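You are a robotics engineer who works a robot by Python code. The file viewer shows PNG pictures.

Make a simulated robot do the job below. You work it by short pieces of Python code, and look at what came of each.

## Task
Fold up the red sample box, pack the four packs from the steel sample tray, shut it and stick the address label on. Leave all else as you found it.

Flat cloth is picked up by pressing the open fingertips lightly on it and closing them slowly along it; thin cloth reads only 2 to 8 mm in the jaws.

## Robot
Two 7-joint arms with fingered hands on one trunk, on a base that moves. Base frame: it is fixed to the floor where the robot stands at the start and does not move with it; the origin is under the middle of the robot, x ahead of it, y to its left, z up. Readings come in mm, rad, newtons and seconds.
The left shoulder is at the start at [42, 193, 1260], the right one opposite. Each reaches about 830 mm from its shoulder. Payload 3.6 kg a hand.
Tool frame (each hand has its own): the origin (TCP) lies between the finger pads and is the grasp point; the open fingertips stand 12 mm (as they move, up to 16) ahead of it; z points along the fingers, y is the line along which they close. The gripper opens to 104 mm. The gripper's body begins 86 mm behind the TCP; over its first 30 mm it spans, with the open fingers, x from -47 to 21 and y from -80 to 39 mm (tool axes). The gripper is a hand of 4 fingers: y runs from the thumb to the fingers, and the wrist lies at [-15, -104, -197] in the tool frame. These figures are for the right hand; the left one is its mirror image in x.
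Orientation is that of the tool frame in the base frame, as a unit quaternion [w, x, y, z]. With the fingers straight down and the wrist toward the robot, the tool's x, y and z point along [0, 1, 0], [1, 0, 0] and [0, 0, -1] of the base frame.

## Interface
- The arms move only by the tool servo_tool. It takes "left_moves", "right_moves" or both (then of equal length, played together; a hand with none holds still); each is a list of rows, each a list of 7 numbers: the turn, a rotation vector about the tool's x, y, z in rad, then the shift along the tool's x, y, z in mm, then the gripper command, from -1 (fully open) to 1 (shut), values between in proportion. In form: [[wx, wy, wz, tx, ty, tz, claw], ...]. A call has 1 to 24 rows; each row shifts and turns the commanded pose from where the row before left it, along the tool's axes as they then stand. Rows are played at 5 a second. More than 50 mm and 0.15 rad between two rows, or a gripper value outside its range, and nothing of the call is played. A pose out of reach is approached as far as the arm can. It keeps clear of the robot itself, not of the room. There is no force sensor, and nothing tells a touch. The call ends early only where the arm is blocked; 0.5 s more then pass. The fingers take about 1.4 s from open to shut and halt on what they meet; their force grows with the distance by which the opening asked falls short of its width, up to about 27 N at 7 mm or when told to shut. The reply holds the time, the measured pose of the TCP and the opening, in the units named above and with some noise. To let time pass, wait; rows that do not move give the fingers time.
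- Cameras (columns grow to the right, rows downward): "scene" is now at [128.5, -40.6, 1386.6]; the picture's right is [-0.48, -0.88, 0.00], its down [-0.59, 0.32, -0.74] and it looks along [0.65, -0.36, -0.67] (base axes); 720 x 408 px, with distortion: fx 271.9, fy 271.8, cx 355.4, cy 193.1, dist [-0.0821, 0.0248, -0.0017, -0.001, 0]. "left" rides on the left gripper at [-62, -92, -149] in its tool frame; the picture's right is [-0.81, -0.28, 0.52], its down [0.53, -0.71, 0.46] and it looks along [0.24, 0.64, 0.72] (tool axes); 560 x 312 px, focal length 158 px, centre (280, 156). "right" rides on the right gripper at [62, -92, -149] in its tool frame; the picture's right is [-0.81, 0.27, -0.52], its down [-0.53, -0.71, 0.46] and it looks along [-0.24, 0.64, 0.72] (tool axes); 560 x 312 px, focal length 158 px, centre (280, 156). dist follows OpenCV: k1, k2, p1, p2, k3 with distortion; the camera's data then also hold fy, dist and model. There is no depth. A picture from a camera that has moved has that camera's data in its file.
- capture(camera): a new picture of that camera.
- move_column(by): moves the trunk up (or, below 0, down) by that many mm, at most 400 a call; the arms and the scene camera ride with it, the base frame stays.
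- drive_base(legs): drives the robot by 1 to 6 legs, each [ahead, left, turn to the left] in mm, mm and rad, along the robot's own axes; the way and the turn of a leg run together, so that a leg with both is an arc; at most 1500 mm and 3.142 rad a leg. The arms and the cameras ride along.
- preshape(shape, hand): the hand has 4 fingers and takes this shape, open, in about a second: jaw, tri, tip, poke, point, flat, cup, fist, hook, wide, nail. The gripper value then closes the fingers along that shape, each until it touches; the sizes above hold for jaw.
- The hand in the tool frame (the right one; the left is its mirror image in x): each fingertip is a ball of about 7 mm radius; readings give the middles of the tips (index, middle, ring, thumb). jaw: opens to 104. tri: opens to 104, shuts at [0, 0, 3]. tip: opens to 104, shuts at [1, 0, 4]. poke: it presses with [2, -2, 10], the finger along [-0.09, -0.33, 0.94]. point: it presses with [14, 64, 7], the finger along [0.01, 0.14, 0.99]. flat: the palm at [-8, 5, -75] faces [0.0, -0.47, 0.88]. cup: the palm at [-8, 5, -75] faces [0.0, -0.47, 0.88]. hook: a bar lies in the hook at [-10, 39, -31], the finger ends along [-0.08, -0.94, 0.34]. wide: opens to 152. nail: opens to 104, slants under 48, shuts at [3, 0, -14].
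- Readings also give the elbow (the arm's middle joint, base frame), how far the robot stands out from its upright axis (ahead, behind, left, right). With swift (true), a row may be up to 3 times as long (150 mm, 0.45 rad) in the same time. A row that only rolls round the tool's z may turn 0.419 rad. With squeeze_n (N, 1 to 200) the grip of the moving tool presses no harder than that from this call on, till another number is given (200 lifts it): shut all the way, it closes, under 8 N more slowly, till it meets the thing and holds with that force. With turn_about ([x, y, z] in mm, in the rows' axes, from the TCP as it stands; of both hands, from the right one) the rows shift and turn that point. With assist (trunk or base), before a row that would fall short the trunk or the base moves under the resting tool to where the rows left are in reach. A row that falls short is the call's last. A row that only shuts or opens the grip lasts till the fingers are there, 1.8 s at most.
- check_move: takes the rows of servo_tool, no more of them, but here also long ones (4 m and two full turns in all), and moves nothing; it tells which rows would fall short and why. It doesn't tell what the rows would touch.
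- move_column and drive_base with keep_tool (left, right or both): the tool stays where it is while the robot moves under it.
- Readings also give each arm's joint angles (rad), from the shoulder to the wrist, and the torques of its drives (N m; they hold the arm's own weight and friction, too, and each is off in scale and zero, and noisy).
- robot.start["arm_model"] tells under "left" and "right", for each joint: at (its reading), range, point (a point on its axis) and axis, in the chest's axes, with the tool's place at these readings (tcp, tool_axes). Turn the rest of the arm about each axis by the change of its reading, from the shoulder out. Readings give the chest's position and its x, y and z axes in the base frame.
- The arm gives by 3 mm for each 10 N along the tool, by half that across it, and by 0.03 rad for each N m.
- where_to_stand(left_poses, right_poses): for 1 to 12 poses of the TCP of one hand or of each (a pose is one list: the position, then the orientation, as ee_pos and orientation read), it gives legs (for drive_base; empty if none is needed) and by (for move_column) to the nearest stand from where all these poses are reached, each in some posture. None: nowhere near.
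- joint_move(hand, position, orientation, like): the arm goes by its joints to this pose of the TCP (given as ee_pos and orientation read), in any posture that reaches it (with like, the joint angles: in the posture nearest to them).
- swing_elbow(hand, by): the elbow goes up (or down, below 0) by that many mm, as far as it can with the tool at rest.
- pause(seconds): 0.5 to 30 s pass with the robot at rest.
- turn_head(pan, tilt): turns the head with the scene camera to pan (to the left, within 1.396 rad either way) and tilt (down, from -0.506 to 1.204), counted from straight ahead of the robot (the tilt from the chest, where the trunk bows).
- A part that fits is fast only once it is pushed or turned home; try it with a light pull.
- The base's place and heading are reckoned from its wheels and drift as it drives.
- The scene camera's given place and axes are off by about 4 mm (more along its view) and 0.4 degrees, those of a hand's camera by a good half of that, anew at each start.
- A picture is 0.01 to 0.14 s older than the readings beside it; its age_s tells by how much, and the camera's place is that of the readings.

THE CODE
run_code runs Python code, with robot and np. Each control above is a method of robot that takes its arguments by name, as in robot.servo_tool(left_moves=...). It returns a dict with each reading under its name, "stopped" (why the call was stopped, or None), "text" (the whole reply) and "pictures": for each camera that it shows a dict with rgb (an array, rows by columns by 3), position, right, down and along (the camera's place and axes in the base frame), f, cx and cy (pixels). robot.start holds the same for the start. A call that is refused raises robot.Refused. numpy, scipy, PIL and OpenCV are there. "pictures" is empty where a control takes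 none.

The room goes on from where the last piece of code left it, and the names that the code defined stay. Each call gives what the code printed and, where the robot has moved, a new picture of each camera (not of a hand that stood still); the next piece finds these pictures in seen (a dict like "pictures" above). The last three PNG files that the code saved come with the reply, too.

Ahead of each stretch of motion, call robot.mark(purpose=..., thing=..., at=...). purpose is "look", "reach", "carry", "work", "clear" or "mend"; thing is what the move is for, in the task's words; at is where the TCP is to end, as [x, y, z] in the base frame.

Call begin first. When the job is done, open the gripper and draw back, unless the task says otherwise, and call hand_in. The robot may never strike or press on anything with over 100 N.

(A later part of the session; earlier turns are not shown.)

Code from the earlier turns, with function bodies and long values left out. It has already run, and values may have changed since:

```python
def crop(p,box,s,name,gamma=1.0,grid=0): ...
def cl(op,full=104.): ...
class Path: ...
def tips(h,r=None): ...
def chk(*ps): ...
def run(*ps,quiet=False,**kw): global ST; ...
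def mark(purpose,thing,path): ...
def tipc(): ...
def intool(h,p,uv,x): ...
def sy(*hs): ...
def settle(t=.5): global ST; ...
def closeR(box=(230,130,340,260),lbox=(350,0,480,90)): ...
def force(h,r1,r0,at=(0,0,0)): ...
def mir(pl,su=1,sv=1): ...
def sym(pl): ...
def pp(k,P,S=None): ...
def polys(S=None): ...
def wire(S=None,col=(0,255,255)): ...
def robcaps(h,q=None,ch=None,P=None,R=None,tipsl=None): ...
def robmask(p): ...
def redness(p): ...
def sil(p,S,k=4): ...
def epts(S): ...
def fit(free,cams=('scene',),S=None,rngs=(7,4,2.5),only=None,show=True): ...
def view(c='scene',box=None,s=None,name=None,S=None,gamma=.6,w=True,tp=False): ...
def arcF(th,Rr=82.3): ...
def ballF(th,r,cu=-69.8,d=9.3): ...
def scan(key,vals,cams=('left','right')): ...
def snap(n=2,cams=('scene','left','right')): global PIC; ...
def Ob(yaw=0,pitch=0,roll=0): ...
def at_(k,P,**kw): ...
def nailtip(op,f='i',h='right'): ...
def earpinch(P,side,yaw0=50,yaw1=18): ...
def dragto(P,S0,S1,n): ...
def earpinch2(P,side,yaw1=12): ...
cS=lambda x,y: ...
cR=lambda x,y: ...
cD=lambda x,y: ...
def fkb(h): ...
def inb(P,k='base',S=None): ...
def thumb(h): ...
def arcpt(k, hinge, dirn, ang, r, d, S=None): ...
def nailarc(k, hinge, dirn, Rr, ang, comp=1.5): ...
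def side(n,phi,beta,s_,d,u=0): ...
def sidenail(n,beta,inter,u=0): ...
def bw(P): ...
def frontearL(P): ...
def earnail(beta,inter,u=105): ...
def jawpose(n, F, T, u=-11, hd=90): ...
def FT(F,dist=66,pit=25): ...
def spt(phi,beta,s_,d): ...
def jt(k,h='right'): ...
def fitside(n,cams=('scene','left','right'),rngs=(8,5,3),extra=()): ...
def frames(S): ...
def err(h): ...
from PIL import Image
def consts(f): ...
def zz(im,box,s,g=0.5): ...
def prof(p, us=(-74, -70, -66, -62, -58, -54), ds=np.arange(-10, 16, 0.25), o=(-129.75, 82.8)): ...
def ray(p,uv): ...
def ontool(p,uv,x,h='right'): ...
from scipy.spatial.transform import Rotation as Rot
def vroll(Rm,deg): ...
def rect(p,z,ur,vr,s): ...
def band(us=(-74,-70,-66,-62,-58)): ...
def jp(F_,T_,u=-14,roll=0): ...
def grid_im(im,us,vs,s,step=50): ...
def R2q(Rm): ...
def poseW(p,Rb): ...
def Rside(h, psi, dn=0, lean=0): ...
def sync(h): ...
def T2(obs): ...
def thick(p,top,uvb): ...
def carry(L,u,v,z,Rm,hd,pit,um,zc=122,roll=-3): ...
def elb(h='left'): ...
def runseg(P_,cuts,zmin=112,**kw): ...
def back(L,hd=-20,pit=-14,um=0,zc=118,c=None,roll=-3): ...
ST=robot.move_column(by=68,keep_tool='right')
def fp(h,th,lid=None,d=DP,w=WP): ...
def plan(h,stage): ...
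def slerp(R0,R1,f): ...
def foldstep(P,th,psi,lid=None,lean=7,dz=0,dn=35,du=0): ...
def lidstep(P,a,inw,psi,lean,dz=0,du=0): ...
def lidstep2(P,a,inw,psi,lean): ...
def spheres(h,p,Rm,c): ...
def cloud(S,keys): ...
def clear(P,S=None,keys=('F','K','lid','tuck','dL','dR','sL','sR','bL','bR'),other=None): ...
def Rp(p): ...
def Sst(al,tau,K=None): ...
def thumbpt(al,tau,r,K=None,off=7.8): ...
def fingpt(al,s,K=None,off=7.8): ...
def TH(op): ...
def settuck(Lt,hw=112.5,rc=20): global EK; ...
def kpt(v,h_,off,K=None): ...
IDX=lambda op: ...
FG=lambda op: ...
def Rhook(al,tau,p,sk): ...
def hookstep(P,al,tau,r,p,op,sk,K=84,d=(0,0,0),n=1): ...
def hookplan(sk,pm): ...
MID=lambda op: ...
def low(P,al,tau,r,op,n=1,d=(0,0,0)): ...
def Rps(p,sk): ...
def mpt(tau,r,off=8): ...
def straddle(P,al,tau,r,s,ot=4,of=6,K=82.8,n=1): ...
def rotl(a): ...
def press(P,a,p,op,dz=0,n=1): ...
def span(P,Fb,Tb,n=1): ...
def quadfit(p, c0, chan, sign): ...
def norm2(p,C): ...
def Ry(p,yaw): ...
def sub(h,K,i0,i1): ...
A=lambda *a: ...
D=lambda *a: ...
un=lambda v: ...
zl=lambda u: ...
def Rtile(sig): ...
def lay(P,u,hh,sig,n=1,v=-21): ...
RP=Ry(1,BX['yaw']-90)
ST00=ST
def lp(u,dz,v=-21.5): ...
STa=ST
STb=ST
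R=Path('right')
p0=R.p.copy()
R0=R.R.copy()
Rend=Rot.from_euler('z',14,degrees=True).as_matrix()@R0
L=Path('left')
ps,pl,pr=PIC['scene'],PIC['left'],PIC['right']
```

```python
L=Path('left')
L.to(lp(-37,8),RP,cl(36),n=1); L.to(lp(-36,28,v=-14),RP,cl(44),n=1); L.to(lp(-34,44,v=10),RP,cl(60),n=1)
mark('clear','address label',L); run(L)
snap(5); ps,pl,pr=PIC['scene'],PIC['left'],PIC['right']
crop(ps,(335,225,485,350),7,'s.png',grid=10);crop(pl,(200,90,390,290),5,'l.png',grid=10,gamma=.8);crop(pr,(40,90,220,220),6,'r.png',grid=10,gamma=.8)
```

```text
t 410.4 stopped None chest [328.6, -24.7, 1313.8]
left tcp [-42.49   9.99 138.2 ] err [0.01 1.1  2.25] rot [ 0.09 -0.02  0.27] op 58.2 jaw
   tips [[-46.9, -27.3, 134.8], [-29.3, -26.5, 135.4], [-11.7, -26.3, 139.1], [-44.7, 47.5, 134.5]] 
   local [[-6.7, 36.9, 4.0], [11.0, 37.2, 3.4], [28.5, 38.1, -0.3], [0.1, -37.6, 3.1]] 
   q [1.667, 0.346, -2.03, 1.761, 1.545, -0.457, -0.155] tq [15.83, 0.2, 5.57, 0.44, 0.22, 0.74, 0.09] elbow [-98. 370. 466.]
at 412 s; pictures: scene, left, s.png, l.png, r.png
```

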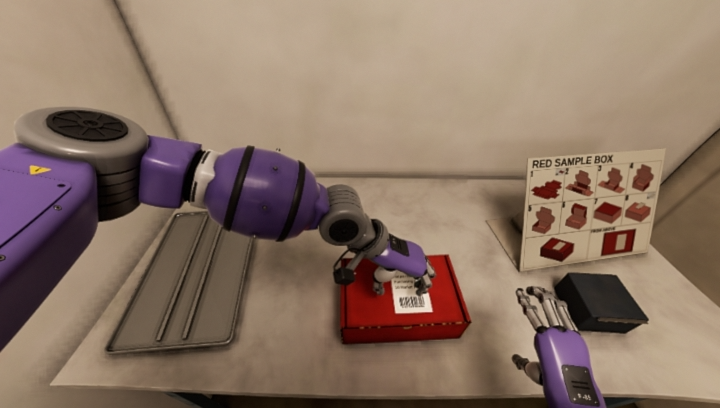

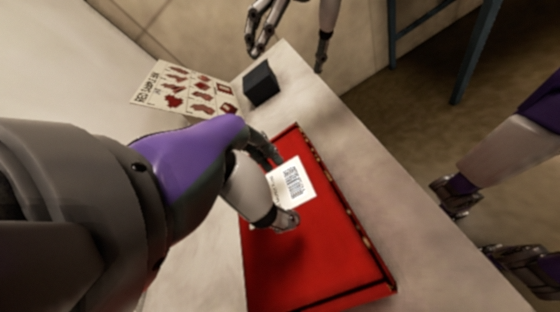

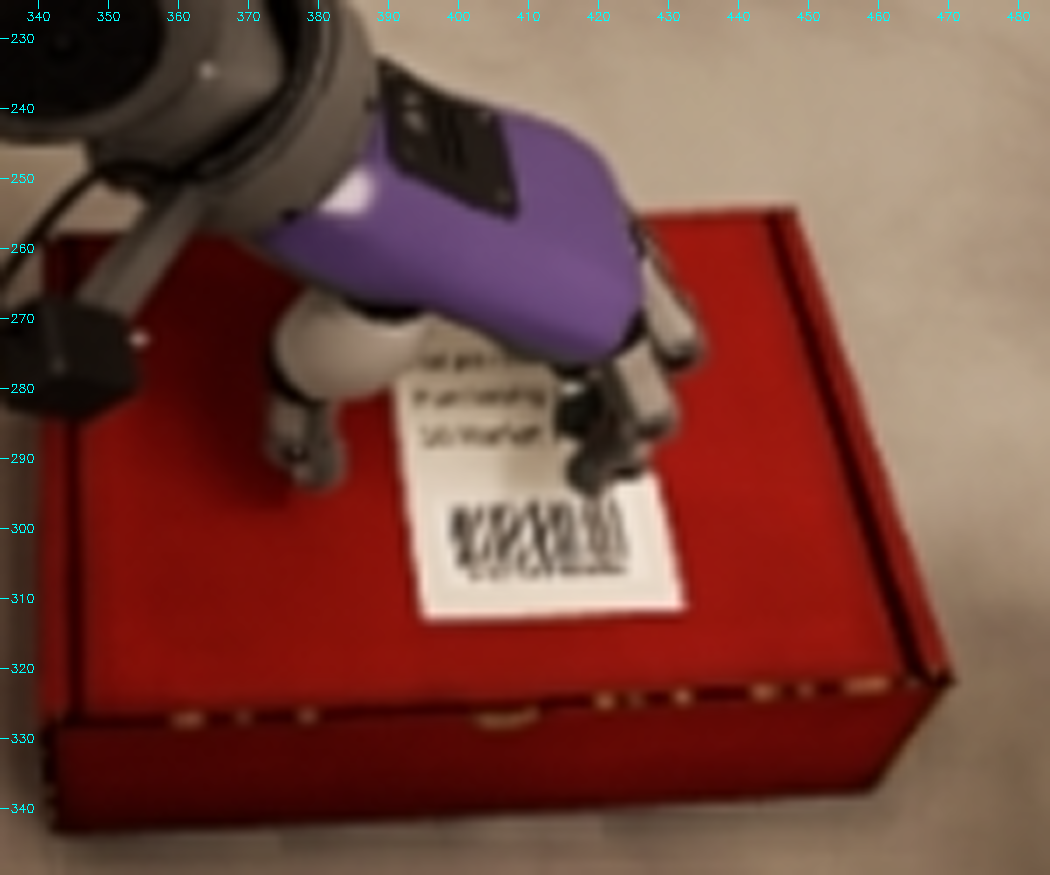

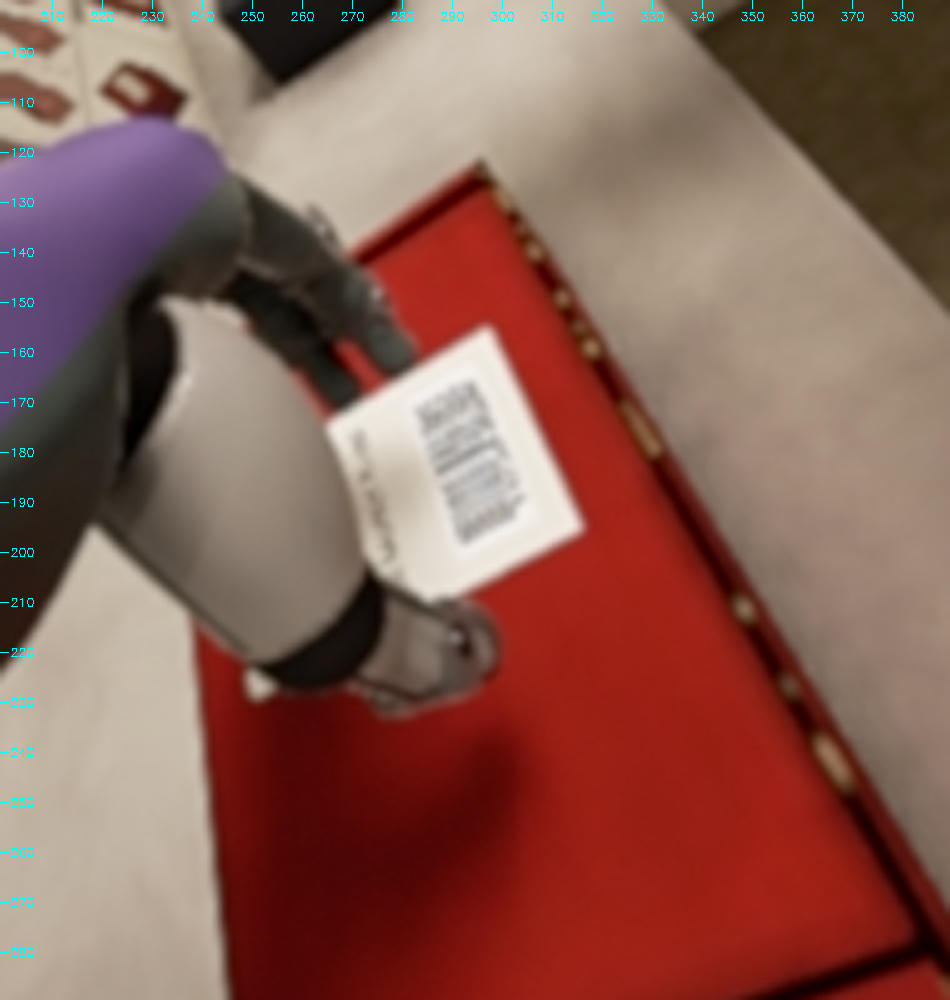

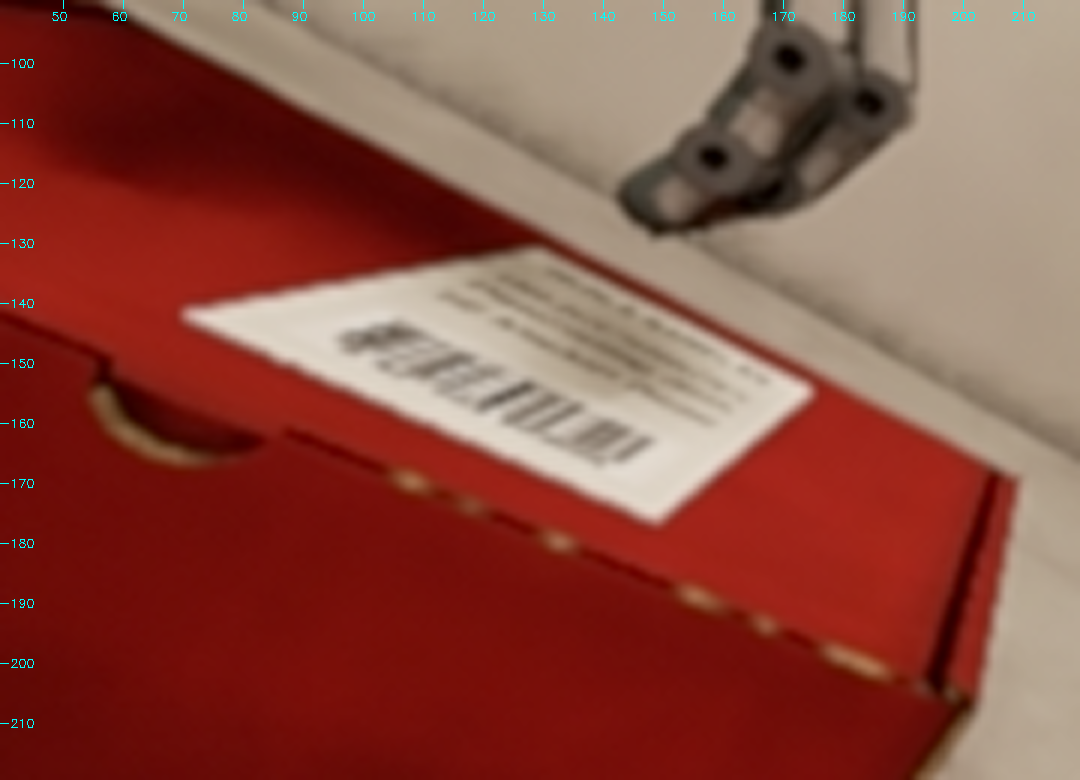

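```python
L=Path('left'); p0=L.p.copy()
for d,o in [((-2,26,12),76),((-6,66,26),96),((-12,108,36),104),((-19,150,42),104),((-25,184,45),104),((-27,196,46),104)]:
    L.to(p0+A(*d),RP,cl(o),n=1)
t=chk(L)
if 'every row is in reach' in t:
    mark('clear','red sample box',L); run(L)
    snap(5); ps,pl,pr=PIC['scene'],PIC['left'],PIC['right']
    crop(ps,(325,235,485,355),7,'s.png',grid=10);crop(pl,(220,60,420,260),5,'l.png',grid=10,gamma=.8);crop(pr,(0,60,230,280),4,'r.png',grid=10,gamma=.7)
```

```text
check 6 : every row is in reach
left fingertips at the last pose, as now bent (base frame): [[674.0, 16.0, 1003.0], [691.0, 15.0, 1003.0], [708.0, 13.0, 1007.0], [684.0, 90.0, 1003.0]]
t 416.4 stopped None chest [329.3, -25.1, 1312.6]
left tcp [-69.51 205.39 185.  ] err [-0.01  0.5   3.05] rot [0.08 0.1  0.27] op 101.8 jaw
   tips [[-70.8, 147.0, 182.3], [-55.1, 147.5, 181.8], [-38.3, 147.4, 186.2], [-73.1, 264.5, 181.8]] 
   local [[-4.8, 58.2, 3.6], [10.9, 58.6, 4.1], [27.6, 59.8, -0.3], [0.0, -59.3, 2.2]] 
   q [1.773, 1.012, -2.019, 2.082, 1.847, -0.646, -0.717] tq [13.16, -1.13, 5.14, 1.04, 0.47, 0.42, 0.17] elbow [-213.  537.  488.]
at 418 s; pictures: scene, left, s.png, l.png, r.png
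```

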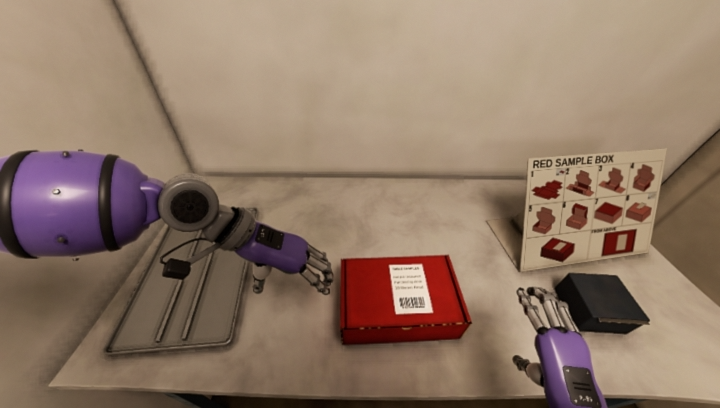

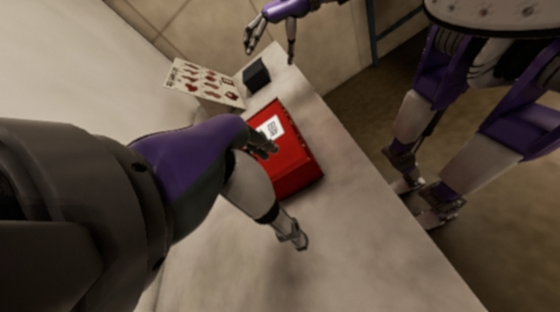

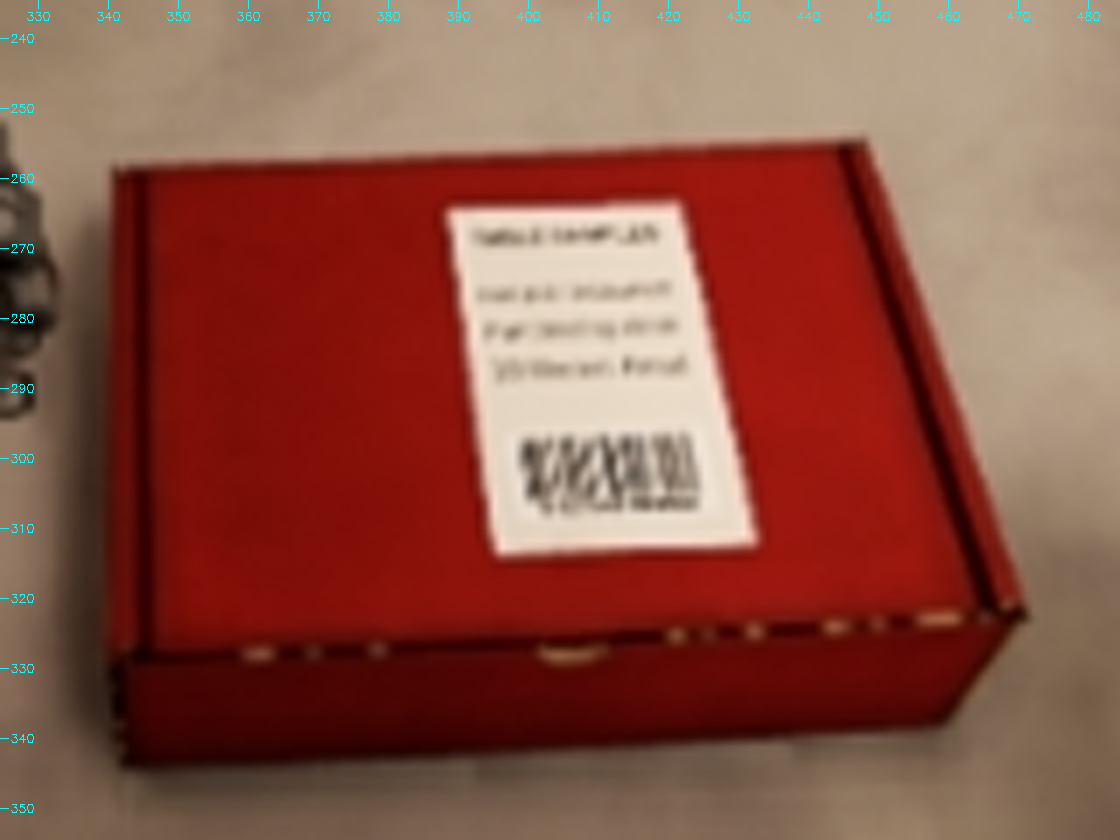

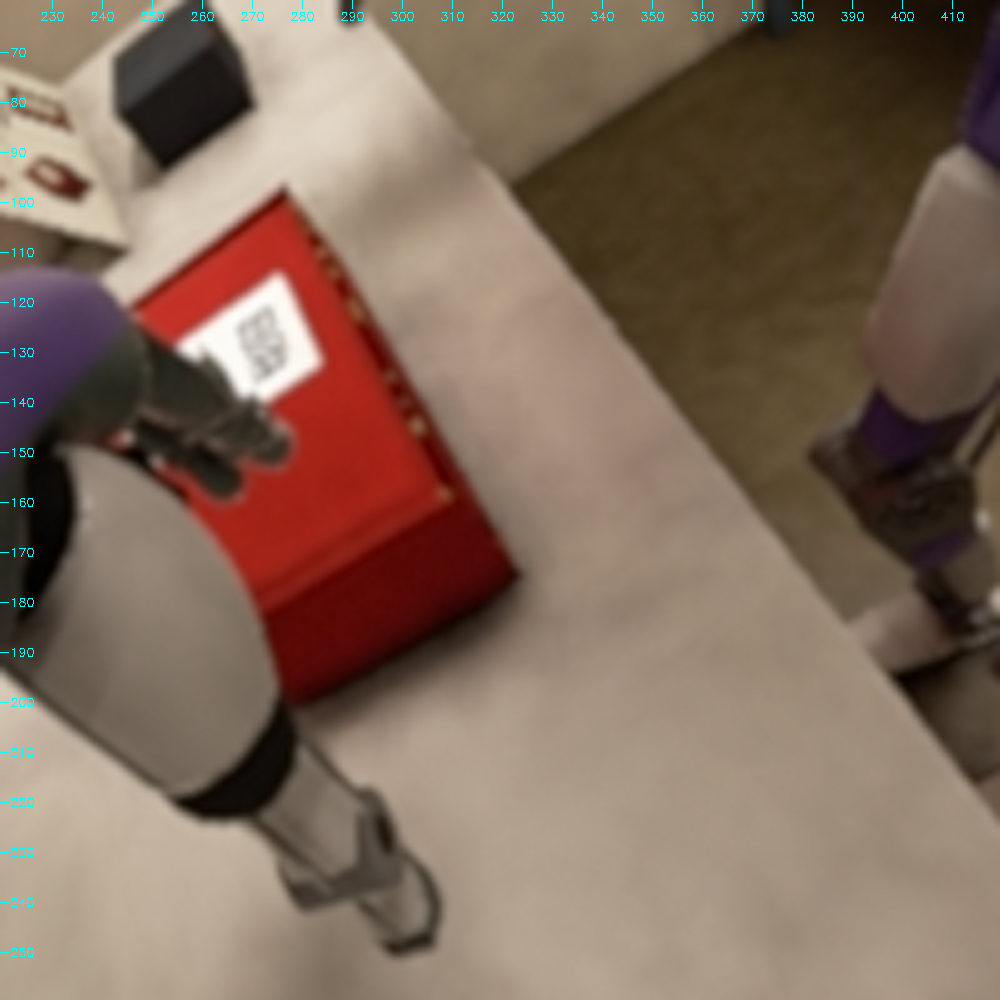

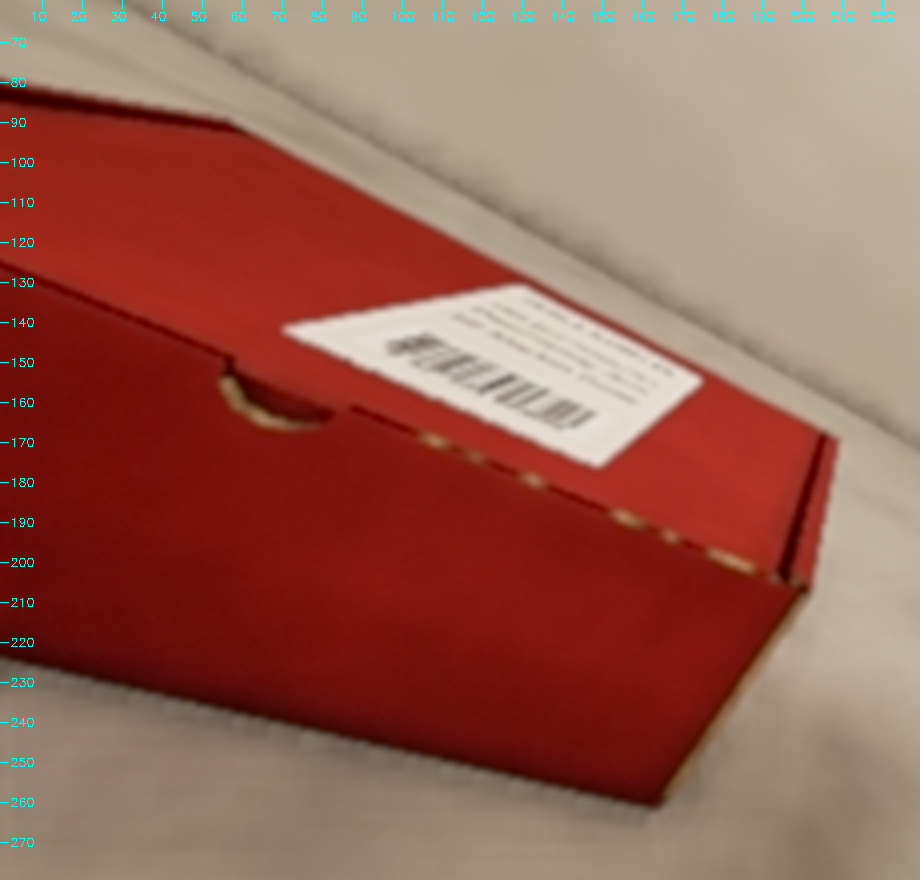

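```python
pts={'FL':[(ps,A(388.3,264.5)),(pr,A(130,130.5))],'FR':[(ps,A(421.8,263.5)),(pr,A(175.5,154.3))],
'NL':[(ps,A(395,314)),(pr,A(69.5,142)),(pl,A(284,131.7))],'NR':[(ps,A(433,312.5)),(pr,A(149.3,176.7)),(pl,A(276,113.5))],
'boxRR':[(ps,A(448.3,254.5)),(pr,A(209,169))],'boxFR':[(ps,A(471,322)),(pr,A(202,206)),(pl,A(276.7,96.5))],'boxRL':[(ps,A(340.5,258.7)),(pr,A(58,90))]}
Q={}
for k,v in pts.items():
    r=T2(v); Q[k]=inb(r[0]); print(k,Q[k].round(1),r[1])
c=np.mean([Q[k] for k in('FL','FR','NL','NR')],0); d=(Q['FL']+Q['FR']-Q['NL']-Q['NR'])
print('centre',c.round(1),'yaw',np.degrees(np.arctan2(d[1],d[0])).round(1))
p0=robot.start['pictures']['scene']
Image.fromarray(np.vstack([np.clip(p0['rgb'],0,255),np.clip(ps['rgb'],0,255)]).astype(np.uint8)).resize((1080,1224)).save('cmp.png')
crop(ps,(510,140,680,280),6,'card.png')
```

```text
FL [58.  18.3 84.5] [[-0.1, 0.1], [0.3, 0.0]]
FR [ 56.8 -59.2  84.5] [[-0.3, 0.2], [0.5, 0.0]]
NL [-56.2  18.7  79. ] [[-0.3, -0.1], [0.3, 0.3], [0.0, -0.2]]
NR [-57.8 -59.1  80.1] [[-0.1, -0.1], [0.6, -0.2], [0.3, 0.0]]
boxRR [  79.4 -127.9   83. ] [[-0.7, 0.2], [0.9, 0.1]]
boxFR [ -81.4 -128.7   81.5] [[-0.9, -0.7], [-0.2, 1.3], [-0.1, -0.6]]
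boxRL [ 80.6 127.6  82.1] [[0.0, -0.0], [-0.2, -0.0]]
centre [  0.2 -20.3  82. ] yaw -0.1
at 418 s; pictures: cmp.png, card.png
```

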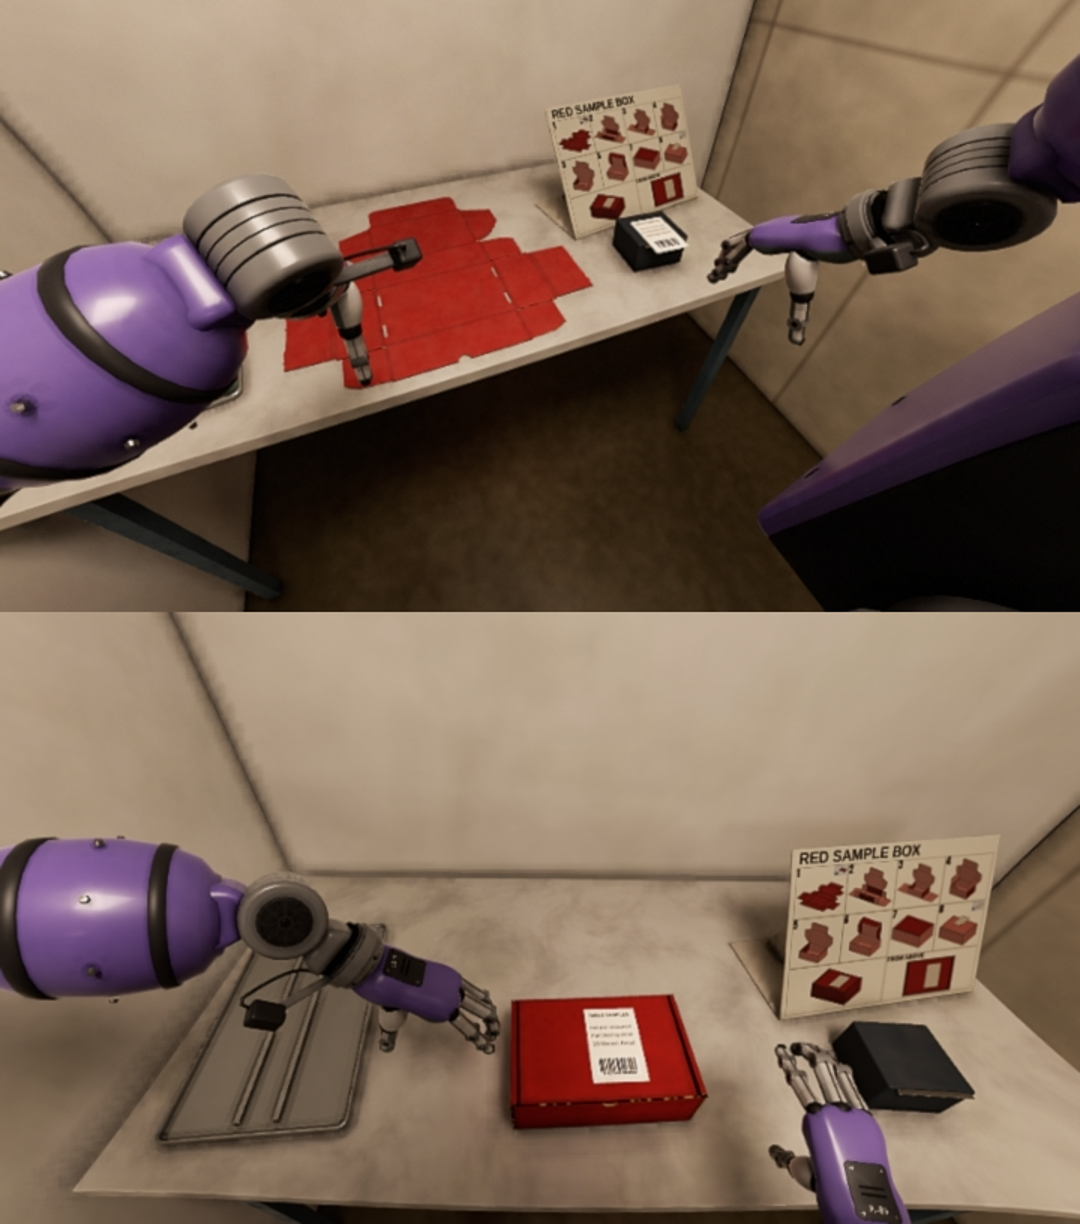

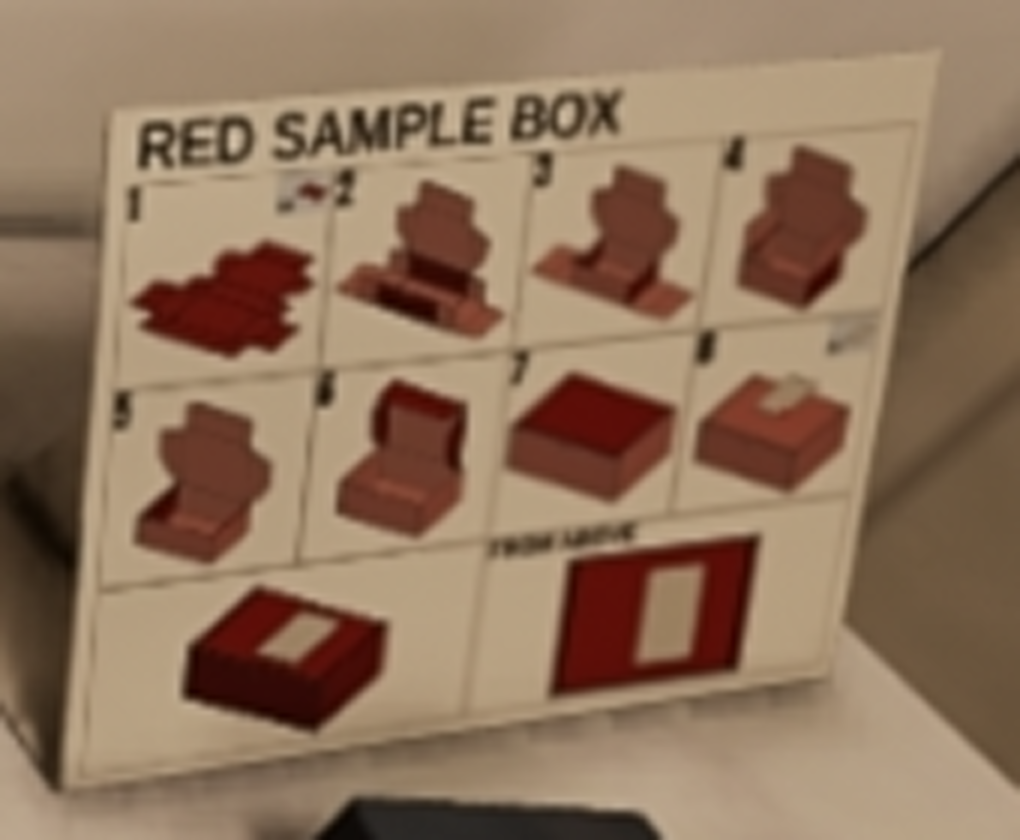

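Request:
hand_in()

```text
Handed in.
```

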